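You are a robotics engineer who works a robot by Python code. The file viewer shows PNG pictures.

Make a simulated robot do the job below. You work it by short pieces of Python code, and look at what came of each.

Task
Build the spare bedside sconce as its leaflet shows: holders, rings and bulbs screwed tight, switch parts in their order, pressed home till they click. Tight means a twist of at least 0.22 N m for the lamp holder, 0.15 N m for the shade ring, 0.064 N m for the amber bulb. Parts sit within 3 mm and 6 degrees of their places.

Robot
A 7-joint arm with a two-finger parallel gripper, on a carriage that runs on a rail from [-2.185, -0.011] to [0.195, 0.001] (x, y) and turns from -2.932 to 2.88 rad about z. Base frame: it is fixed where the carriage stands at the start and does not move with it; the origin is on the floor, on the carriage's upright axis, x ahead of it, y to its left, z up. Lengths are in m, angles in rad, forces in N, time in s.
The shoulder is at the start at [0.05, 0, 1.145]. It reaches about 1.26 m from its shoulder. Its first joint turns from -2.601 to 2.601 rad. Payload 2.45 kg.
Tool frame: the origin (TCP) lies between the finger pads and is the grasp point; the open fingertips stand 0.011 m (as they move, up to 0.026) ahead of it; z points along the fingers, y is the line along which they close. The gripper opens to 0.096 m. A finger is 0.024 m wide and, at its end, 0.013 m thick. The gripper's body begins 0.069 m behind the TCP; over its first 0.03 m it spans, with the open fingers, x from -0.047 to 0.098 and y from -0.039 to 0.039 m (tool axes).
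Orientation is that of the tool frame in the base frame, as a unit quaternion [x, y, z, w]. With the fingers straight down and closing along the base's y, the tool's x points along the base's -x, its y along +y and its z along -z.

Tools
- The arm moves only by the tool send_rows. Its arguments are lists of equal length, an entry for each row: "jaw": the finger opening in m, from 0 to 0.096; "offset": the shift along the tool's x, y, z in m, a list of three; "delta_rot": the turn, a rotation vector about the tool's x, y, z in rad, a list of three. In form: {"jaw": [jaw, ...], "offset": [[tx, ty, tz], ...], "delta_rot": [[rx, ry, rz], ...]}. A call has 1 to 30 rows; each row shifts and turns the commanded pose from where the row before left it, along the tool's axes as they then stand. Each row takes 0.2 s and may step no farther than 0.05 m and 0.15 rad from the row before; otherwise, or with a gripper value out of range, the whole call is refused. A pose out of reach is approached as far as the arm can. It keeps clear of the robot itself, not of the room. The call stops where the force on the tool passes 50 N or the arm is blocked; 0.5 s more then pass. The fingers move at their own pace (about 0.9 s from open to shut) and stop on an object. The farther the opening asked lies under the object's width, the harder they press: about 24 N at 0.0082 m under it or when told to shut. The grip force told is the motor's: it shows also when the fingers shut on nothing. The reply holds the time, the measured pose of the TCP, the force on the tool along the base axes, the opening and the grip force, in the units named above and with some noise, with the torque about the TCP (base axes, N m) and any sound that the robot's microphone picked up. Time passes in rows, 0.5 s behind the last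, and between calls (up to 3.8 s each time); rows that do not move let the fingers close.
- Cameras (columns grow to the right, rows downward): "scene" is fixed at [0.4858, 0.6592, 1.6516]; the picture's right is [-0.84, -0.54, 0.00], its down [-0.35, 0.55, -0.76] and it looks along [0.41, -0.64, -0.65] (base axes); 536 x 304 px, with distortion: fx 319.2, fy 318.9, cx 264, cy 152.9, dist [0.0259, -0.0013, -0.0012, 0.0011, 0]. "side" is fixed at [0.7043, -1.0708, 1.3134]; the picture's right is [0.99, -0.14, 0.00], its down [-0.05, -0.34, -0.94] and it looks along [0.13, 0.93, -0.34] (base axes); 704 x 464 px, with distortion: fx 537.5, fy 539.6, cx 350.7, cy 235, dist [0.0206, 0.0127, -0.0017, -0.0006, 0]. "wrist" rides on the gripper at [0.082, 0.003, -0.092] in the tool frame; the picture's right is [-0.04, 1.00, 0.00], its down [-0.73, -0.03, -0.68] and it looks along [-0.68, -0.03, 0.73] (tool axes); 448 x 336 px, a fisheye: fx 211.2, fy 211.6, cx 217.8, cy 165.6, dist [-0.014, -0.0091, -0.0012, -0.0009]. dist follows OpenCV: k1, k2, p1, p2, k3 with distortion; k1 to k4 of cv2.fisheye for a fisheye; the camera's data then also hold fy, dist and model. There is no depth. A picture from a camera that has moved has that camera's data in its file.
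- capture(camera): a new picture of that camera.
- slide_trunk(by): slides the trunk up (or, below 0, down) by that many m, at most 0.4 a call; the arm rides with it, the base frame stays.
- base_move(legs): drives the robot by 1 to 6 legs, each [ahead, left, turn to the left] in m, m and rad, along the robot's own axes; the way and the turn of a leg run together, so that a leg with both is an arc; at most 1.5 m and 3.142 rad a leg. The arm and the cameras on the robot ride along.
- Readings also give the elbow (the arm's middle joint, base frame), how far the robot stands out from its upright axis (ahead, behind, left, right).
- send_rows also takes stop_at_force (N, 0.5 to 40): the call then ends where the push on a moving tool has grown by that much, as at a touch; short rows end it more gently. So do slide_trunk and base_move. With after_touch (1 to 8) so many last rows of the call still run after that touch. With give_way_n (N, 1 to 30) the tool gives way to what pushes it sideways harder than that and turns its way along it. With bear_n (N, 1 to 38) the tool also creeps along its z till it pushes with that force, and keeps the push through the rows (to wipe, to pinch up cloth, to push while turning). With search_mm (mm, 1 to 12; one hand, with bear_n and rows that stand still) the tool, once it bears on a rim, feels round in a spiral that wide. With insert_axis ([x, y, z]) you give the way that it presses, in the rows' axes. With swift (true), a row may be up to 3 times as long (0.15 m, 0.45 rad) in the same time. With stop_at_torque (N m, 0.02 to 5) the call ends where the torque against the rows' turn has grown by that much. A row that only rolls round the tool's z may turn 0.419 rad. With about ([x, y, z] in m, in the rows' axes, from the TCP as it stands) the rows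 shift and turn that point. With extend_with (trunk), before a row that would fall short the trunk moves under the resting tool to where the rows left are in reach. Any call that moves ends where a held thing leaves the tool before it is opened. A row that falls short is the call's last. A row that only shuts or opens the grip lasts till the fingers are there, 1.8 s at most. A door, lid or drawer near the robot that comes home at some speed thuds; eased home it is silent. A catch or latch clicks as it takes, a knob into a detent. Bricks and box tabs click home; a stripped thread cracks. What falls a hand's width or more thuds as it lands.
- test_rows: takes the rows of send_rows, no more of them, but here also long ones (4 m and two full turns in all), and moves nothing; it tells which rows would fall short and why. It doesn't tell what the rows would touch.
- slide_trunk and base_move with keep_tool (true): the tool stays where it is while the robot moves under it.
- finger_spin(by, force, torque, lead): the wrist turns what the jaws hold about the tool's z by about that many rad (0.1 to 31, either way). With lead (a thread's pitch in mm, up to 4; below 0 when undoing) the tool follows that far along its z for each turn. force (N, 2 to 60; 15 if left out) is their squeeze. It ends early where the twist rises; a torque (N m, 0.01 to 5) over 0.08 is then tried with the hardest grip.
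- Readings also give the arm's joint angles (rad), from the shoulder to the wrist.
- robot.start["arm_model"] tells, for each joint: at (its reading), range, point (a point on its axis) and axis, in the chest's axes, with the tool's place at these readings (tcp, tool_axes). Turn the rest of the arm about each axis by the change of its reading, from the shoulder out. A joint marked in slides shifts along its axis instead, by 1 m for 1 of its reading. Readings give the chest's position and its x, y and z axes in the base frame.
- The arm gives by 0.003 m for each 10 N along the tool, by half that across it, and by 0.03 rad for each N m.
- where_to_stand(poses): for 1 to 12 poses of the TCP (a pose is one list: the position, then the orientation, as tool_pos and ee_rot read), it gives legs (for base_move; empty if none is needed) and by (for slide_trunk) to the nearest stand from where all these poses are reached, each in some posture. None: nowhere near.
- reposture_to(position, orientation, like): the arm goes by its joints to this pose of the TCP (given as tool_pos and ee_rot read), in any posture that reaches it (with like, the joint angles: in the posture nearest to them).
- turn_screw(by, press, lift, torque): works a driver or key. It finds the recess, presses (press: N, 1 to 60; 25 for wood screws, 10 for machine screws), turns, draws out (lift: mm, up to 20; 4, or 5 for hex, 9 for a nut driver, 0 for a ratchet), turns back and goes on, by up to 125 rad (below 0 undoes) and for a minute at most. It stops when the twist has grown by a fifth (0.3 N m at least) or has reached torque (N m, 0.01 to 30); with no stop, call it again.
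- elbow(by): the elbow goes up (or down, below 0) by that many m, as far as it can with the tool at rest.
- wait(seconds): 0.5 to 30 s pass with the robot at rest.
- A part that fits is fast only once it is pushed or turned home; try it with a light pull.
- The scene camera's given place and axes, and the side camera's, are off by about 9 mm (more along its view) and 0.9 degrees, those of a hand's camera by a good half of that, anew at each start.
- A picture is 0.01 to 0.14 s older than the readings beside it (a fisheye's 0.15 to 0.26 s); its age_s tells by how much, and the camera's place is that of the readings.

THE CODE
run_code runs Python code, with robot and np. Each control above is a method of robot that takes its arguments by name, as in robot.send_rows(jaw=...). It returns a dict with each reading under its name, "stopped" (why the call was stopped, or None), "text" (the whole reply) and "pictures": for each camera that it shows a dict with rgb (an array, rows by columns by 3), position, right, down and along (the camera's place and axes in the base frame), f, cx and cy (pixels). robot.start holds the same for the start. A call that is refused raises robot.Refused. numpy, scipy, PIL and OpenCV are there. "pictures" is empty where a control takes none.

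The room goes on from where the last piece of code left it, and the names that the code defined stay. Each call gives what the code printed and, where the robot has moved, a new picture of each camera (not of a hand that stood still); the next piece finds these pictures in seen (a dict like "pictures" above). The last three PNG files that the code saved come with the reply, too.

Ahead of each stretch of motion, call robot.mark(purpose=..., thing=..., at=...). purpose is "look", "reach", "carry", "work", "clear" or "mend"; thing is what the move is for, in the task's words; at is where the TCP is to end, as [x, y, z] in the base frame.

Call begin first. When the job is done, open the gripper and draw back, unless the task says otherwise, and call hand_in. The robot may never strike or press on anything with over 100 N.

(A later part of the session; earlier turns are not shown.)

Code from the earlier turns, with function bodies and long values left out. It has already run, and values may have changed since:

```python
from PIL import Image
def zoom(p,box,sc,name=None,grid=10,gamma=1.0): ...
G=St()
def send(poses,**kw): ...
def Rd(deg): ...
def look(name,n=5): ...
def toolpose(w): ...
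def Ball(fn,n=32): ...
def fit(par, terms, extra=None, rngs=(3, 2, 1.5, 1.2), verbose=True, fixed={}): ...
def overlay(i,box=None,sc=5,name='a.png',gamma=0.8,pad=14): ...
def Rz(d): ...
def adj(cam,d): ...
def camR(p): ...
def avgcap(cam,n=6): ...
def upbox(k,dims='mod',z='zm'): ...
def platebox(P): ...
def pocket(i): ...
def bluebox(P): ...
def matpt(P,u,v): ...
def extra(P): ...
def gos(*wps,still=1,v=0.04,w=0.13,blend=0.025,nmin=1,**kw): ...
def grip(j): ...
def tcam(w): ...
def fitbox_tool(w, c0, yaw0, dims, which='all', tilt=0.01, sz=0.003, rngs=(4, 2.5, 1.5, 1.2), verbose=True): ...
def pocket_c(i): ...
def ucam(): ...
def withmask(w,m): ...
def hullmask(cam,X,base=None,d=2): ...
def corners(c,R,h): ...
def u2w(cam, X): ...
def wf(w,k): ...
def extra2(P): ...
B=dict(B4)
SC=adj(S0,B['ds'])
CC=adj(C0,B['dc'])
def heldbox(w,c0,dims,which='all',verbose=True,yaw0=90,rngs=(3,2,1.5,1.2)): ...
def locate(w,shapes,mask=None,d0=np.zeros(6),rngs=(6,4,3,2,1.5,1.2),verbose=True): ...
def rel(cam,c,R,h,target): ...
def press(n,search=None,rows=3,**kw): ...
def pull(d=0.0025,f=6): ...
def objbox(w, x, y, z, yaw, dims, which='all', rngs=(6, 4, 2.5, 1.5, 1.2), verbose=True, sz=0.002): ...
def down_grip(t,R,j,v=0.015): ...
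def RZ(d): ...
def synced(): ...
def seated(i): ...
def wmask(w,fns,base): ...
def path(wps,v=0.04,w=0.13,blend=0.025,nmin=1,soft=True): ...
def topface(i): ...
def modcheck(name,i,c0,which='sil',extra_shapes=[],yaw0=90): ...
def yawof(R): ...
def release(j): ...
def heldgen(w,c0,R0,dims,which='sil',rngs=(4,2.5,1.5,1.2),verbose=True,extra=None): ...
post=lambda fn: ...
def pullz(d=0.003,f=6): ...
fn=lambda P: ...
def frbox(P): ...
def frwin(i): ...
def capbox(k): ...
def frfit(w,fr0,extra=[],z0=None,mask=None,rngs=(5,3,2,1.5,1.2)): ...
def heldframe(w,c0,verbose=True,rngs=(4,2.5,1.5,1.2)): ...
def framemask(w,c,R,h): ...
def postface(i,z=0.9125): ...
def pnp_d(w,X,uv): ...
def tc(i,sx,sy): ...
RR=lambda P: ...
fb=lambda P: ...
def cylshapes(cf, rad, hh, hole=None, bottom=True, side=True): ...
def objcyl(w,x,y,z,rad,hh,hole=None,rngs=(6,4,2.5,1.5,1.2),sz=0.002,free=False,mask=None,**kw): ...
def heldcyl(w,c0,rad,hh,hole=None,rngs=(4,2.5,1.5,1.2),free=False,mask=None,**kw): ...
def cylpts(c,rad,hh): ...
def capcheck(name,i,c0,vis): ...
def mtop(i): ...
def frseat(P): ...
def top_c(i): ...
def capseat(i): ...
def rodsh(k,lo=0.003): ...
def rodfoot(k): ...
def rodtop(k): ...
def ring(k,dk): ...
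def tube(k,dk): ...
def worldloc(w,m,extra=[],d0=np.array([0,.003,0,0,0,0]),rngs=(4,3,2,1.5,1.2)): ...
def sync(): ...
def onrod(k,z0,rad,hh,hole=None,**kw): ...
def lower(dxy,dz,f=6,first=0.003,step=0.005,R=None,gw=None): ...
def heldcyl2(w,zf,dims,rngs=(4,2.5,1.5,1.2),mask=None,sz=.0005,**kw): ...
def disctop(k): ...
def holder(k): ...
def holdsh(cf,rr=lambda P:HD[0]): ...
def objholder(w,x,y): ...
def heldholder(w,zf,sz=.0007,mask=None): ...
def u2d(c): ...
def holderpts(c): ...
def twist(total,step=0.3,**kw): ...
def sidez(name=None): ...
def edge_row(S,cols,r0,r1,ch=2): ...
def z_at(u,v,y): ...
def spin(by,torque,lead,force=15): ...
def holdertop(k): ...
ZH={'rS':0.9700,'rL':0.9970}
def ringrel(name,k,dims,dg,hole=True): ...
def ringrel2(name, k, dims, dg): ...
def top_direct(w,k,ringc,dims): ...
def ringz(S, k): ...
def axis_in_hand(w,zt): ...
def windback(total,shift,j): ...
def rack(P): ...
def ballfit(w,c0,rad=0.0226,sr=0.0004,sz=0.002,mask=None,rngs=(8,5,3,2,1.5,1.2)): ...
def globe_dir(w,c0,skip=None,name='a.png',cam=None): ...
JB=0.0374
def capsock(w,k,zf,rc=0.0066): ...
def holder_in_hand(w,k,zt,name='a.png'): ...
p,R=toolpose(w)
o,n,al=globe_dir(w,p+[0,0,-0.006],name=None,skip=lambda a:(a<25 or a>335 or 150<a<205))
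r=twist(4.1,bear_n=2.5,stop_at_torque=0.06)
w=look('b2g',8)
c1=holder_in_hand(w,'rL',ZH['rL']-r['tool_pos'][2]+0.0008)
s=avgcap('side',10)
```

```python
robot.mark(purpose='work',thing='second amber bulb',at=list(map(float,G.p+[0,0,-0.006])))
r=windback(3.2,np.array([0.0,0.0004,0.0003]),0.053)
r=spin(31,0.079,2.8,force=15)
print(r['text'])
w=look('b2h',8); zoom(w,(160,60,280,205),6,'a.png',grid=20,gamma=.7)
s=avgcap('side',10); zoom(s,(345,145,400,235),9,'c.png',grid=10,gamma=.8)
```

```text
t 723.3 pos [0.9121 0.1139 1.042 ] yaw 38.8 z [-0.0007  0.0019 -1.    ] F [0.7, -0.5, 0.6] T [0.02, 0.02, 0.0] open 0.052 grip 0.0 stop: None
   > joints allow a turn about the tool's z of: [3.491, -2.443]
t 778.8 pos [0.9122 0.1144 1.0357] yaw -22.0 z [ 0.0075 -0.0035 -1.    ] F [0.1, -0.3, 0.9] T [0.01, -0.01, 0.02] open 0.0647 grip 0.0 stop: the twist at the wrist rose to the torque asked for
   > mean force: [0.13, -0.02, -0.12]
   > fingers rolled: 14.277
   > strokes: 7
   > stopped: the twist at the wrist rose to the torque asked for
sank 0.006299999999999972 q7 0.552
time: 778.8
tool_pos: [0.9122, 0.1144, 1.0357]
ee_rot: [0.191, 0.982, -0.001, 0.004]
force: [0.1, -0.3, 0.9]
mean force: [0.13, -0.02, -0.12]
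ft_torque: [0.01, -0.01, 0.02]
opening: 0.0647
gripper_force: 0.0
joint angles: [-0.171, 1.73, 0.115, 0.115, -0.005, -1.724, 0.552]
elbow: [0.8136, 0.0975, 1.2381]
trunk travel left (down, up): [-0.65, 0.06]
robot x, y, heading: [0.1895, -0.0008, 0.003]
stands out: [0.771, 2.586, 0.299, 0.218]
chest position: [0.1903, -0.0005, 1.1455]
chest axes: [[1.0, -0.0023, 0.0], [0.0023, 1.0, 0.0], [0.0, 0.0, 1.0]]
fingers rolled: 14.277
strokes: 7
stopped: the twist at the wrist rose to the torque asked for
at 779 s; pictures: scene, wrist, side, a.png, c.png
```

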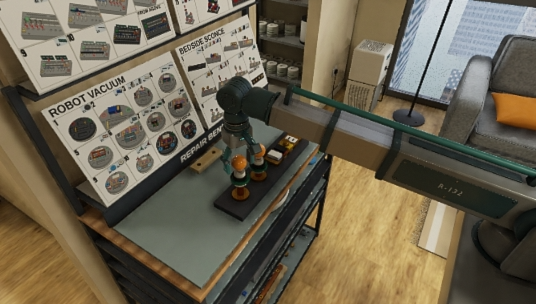

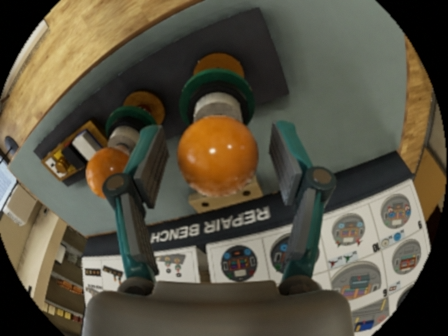

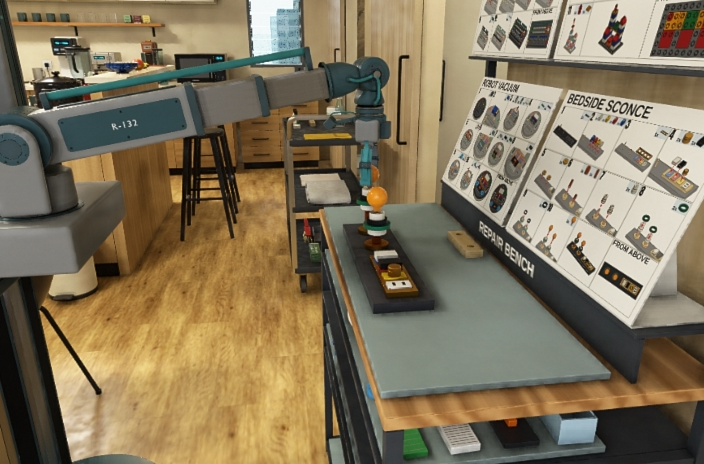

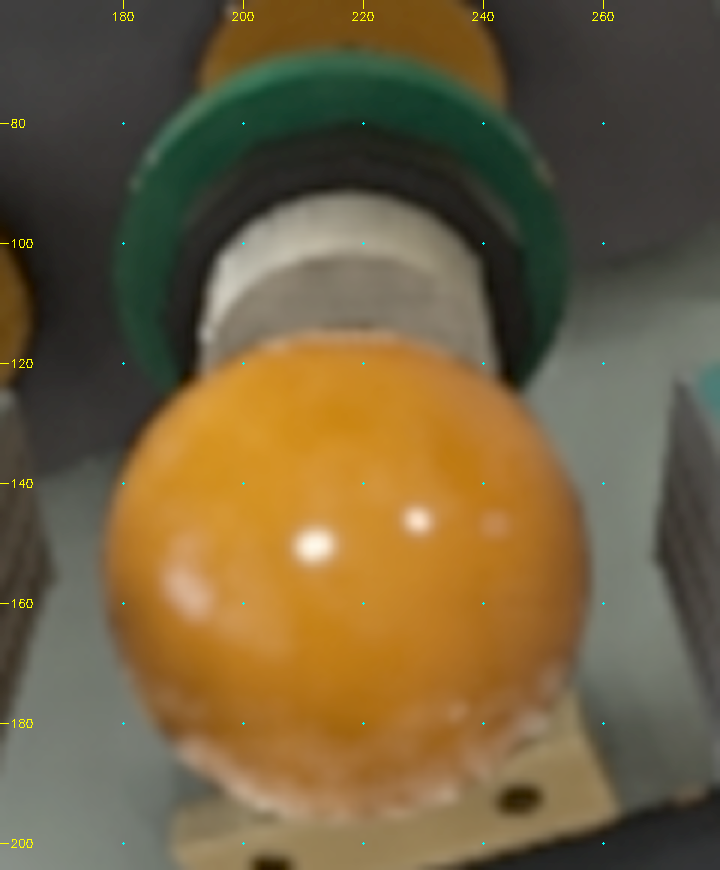

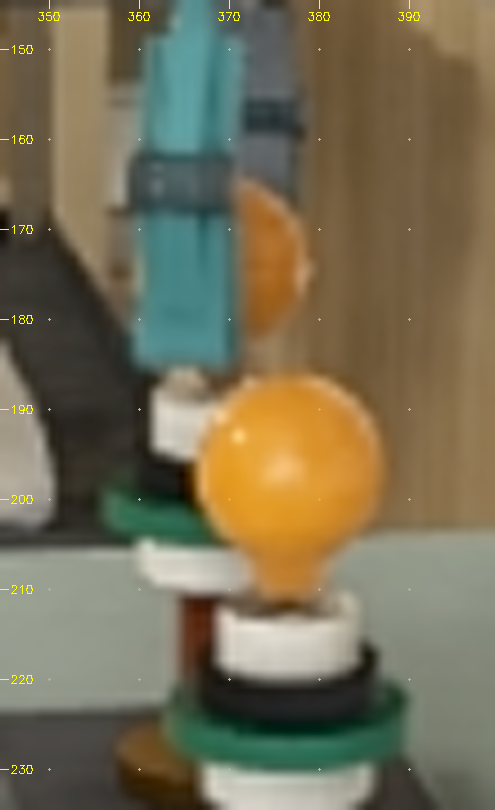

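```python
robot.mark(purpose='work',thing='second amber bulb (prove it tight)',at=list(map(float,G.p)))
r=send([(G.p,G.R,JB)]); q0=r['joint angles'][6]
r=twist(0.04,step=0.02)
print('turned',r['joint angles'][6]-q0)
T=[r['ft_torque'][2]]
for i in range(5):
    r=robot.wait(seconds=0.5); T.append(r['ft_torque'][2])
G.last=r
print(T,np.mean(T)); print(r['text'])
```

```text
t 780.0 pos [0.9122 0.1144 1.0358] yaw -22.0 z [ 0.0075 -0.0035 -1.    ] F [0.8, -0.5, 0.6] T [-0.01, 0.01, 0.01] open 0.0442 grip 14.3 stop: None
   > mean force: [0.18, -0.19, 0.29]
   > joints allow a turn about the tool's z of: [2.443, -3.491]
t 780.8 pos [0.9122 0.1144 1.0358] yaw -24.1 z [ 0.0054 -0.0032 -1.    ] F [0.1, 0.0, 0.0] T [0.0, -0.01, 0.08] open 0.0442 grip 14.3 stop: None
   > joints allow a turn about the tool's z of: [2.269, -3.491]
sank 0.0 q7 0.586
turned 0.03399999999999992
[0.08, 0.09, 0.1, 0.09, 0.11, 0.06] 0.08833333333333333
time: 783.3
tool_pos: [0.9122, 0.1144, 1.0358]
ee_rot: [0.209, 0.978, -0.002, 0.003]
force: [-0.1, -0.2, -0.6]
mean force: [-0.23, -0.13, -0.28]
ft_torque: [-0.01, -0.03, 0.06]
opening: 0.0442
gripper_force: 14.5
joint angles: [-0.171, 1.73, 0.115, 0.115, -0.005, -1.724, 0.588]
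elbow: [0.8136, 0.0975, 1.2381]
trunk travel left (down, up): [-0.65, 0.06]
robot x, y, heading: [0.1895, -0.0008, 0.003]
stands out: [0.771, 2.586, 0.299, 0.219]
chest position: [0.1903, -0.0005, 1.1455]
chest axes: [[1.0, -0.0023, 0.0], [0.0023, 1.0, 0.0], [0.0, 0.0, 1.0]]
at 783 s; pictures: scene, wrist, side
```

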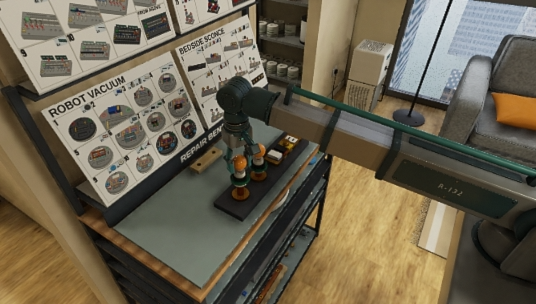

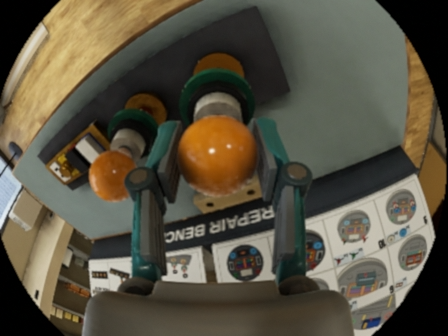

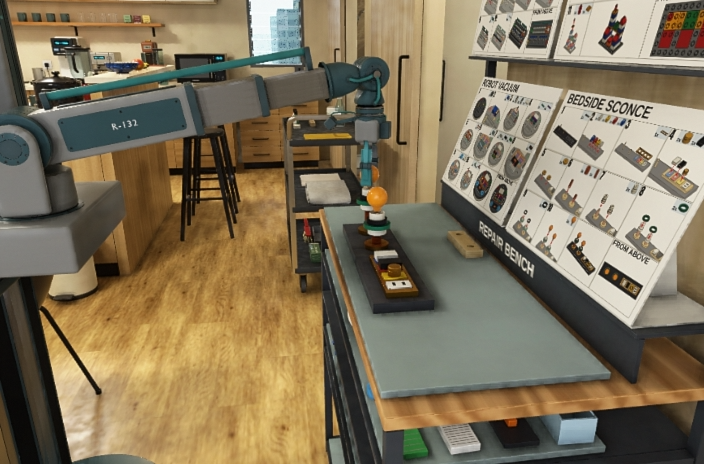

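```python
tgt=np.array([0.78,0.10,1.17])
robot.mark(purpose='clear',thing='second amber bulb',at=list(map(float,tgt)))
r=release(0.066)
r=gos((G.p+[0,0,0.085],G.R,0.066),(tgt,Rd(0),0.080),still=2)
w=look('final',8); Image.fromarray(w['rgb']).resize((1120,840),Image.BICUBIC).save('a.png')
s=avgcap('side',12); zoom(s,(325,150,500,325),6,'b.png',grid=0,gamma=.8)
s2=avgcap('scene',12); zoom(s2,(170,115,320,230),8,'c.png',grid=0,gamma=.75)
```

```text
t 784.1 pos [0.9122 0.1144 1.0358] yaw -24.1 z [ 0.005  -0.0052 -1.    ] F [0.0, -0.2, 0.8] T [0.0, 0.0, 0.02] open 0.0657 grip 0.1 stop: None
   > mean force: [-0.4, -0.08, -0.13]
   > joints allow a turn about the tool's z of: [2.269, -3.491]
t 786.9 pos [0.7777 0.0994 1.1719] yaw 0.1 z [ 0.    -0.006 -1.   ] F [-0.3, -0.2, -0.5] T [-0.01, 0.01, -0.02] open 0.0796 grip 0.1 stop: None
   > mean force: [-0.45, 0.39, -0.42]
   > joints allow a turn about the tool's z of: [2.793, -3.142]
at 787 s; pictures: scene, wrist, side, a.png, b.png, c.png
```

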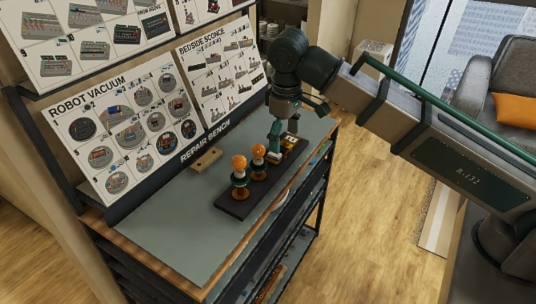

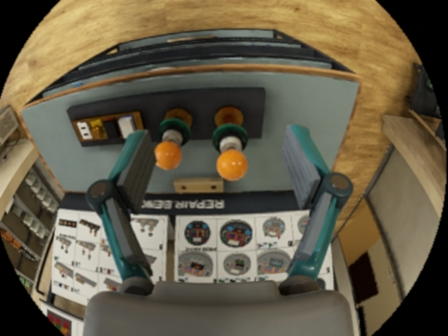

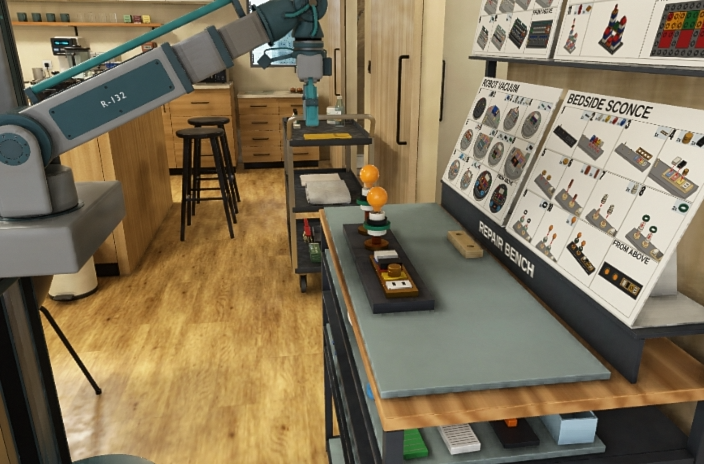

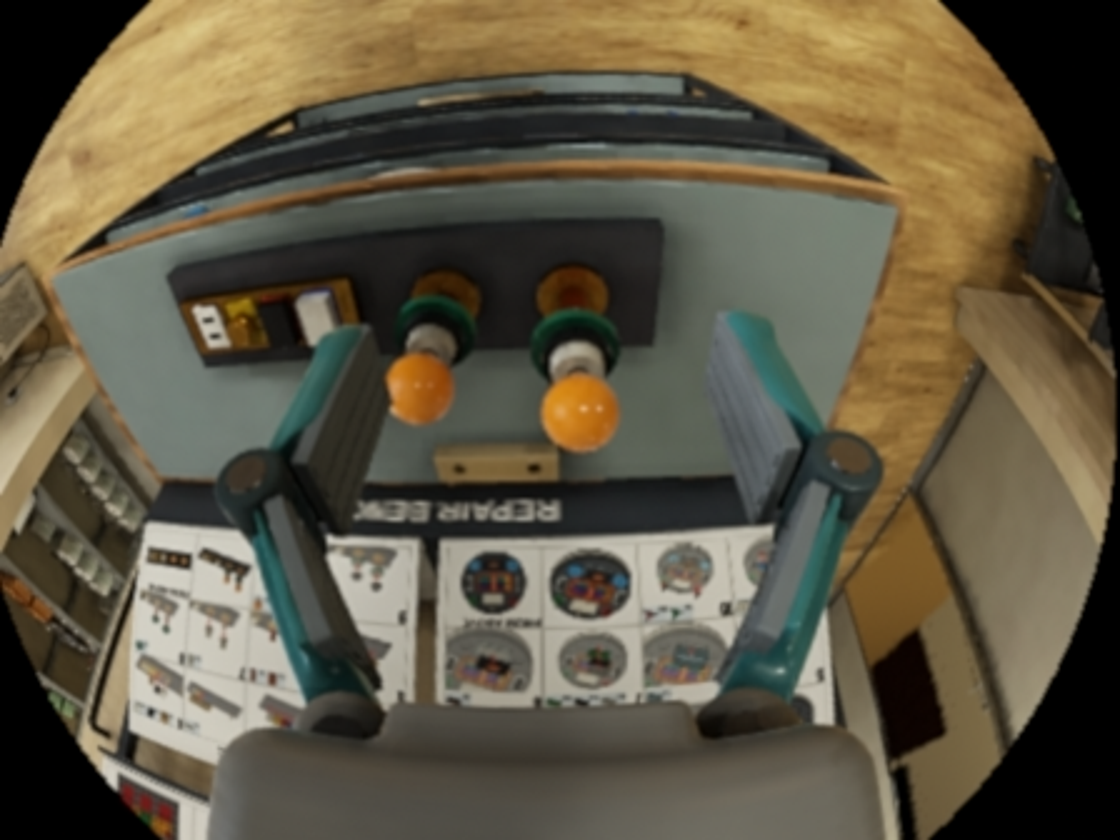

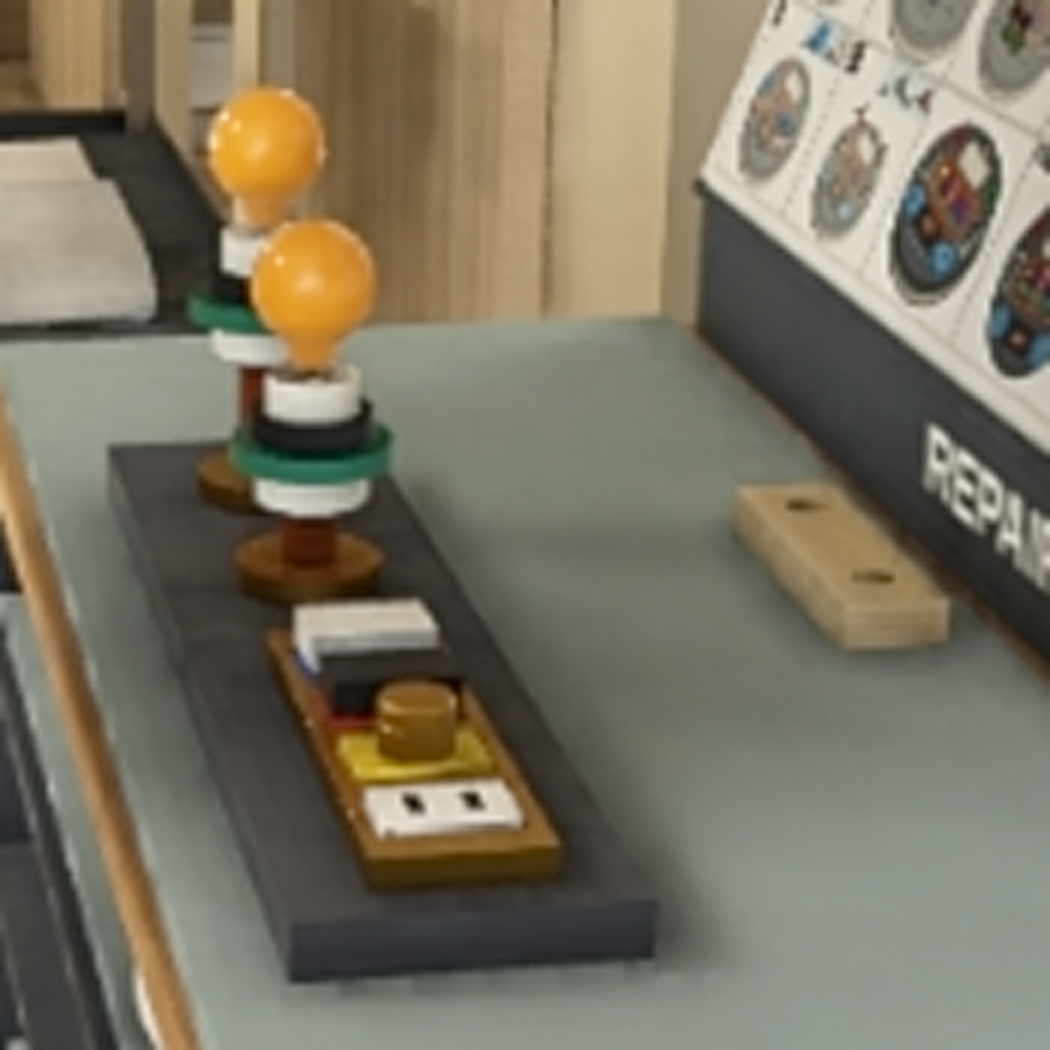

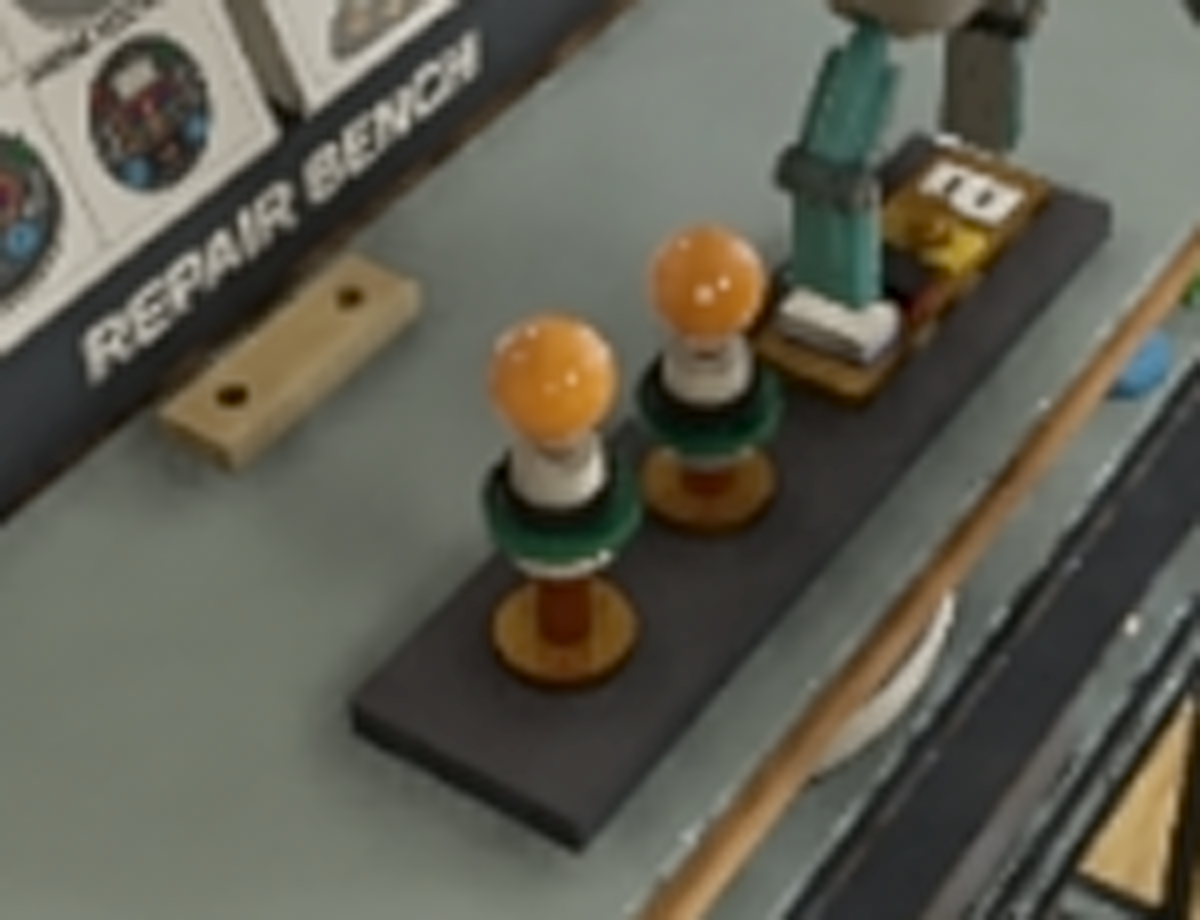

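```python
s=avgcap('side',24); zoom(s,(500,85,704,330),5,'a.png',grid=0,gamma=1.1)
zoom(s2,(0,0,1,1),1,None,grid=0)
s2=avgcap('scene',16)
for k in ('rS','rL'):
    c0=np.array([B[k][0],B[k][1],ZH[k]+0.034])
    P=fit(dict(c=(c0,[.003,.003,.003])),[(s,lambda P:SC,[Ball(lambda P:(P['c'],0.0225),n=48)]),(s2,lambda P:CC,[Ball(lambda P:(P['c'],0.0225),n=40)])],rngs=(2,1.5,1.2),verbose=False)
    print(k,'globe - holder top (mm)',np.round((P['c']-[B[k][0],B[k][1],ZH[k]])*1e3,1))
zoom(w,(60,100,150,155),11,'b.png',grid=0,gamma=.7)
```

```text
rS globe - holder top (mm) [ 0.2 -1.  34.6]
rL globe - holder top (mm) [ 0.3  1.2 33.7]
at 787 s; pictures: a.png, b.png
```

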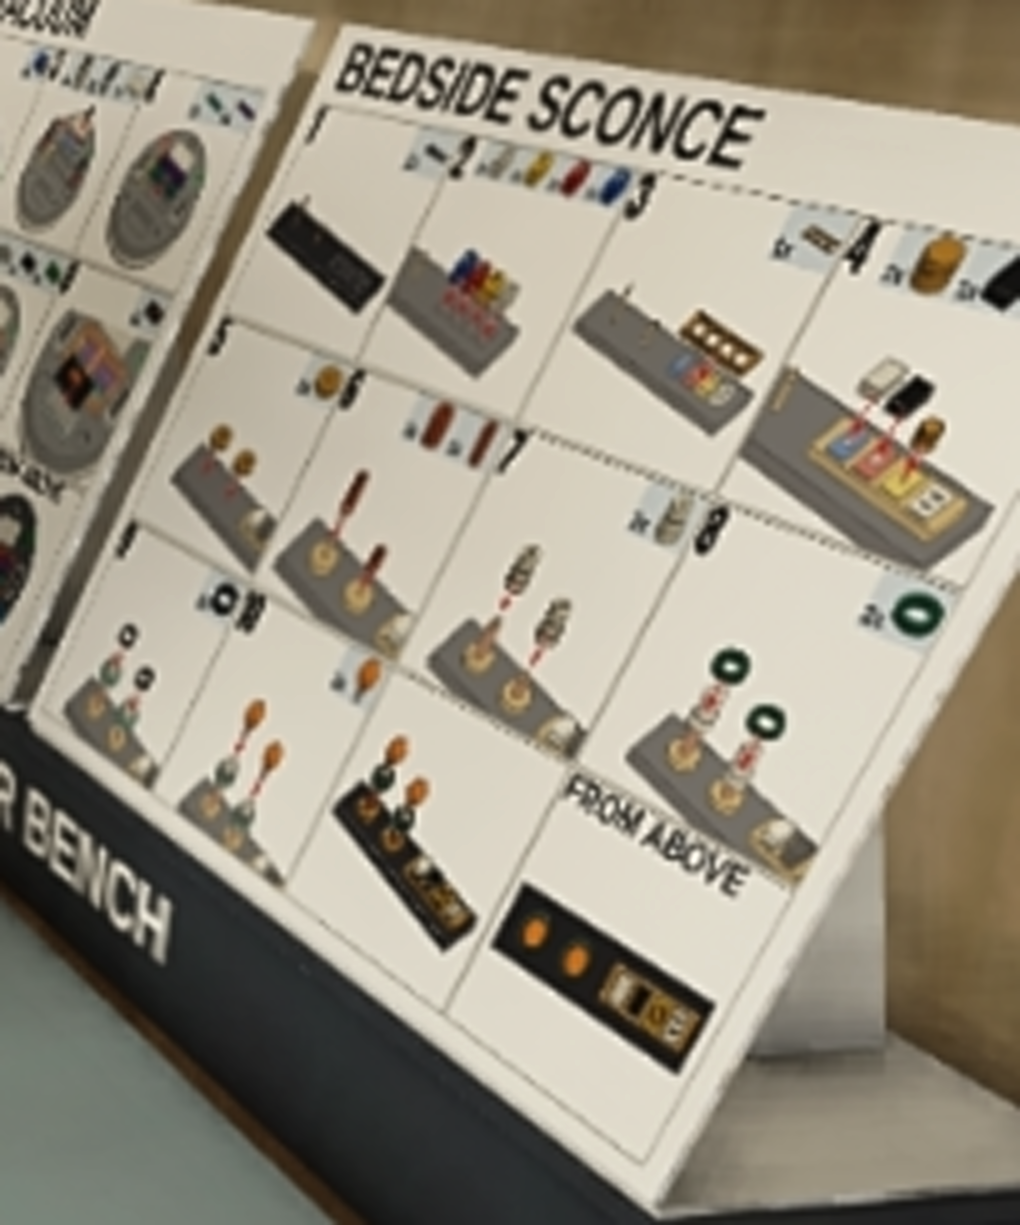

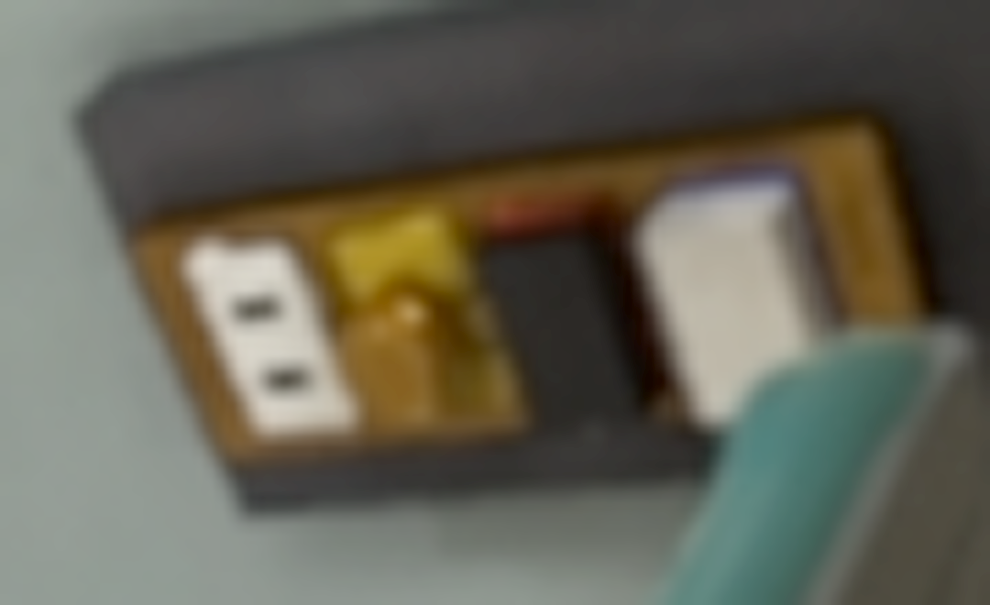

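Request:
hand_in()

```text
Handed in.
```

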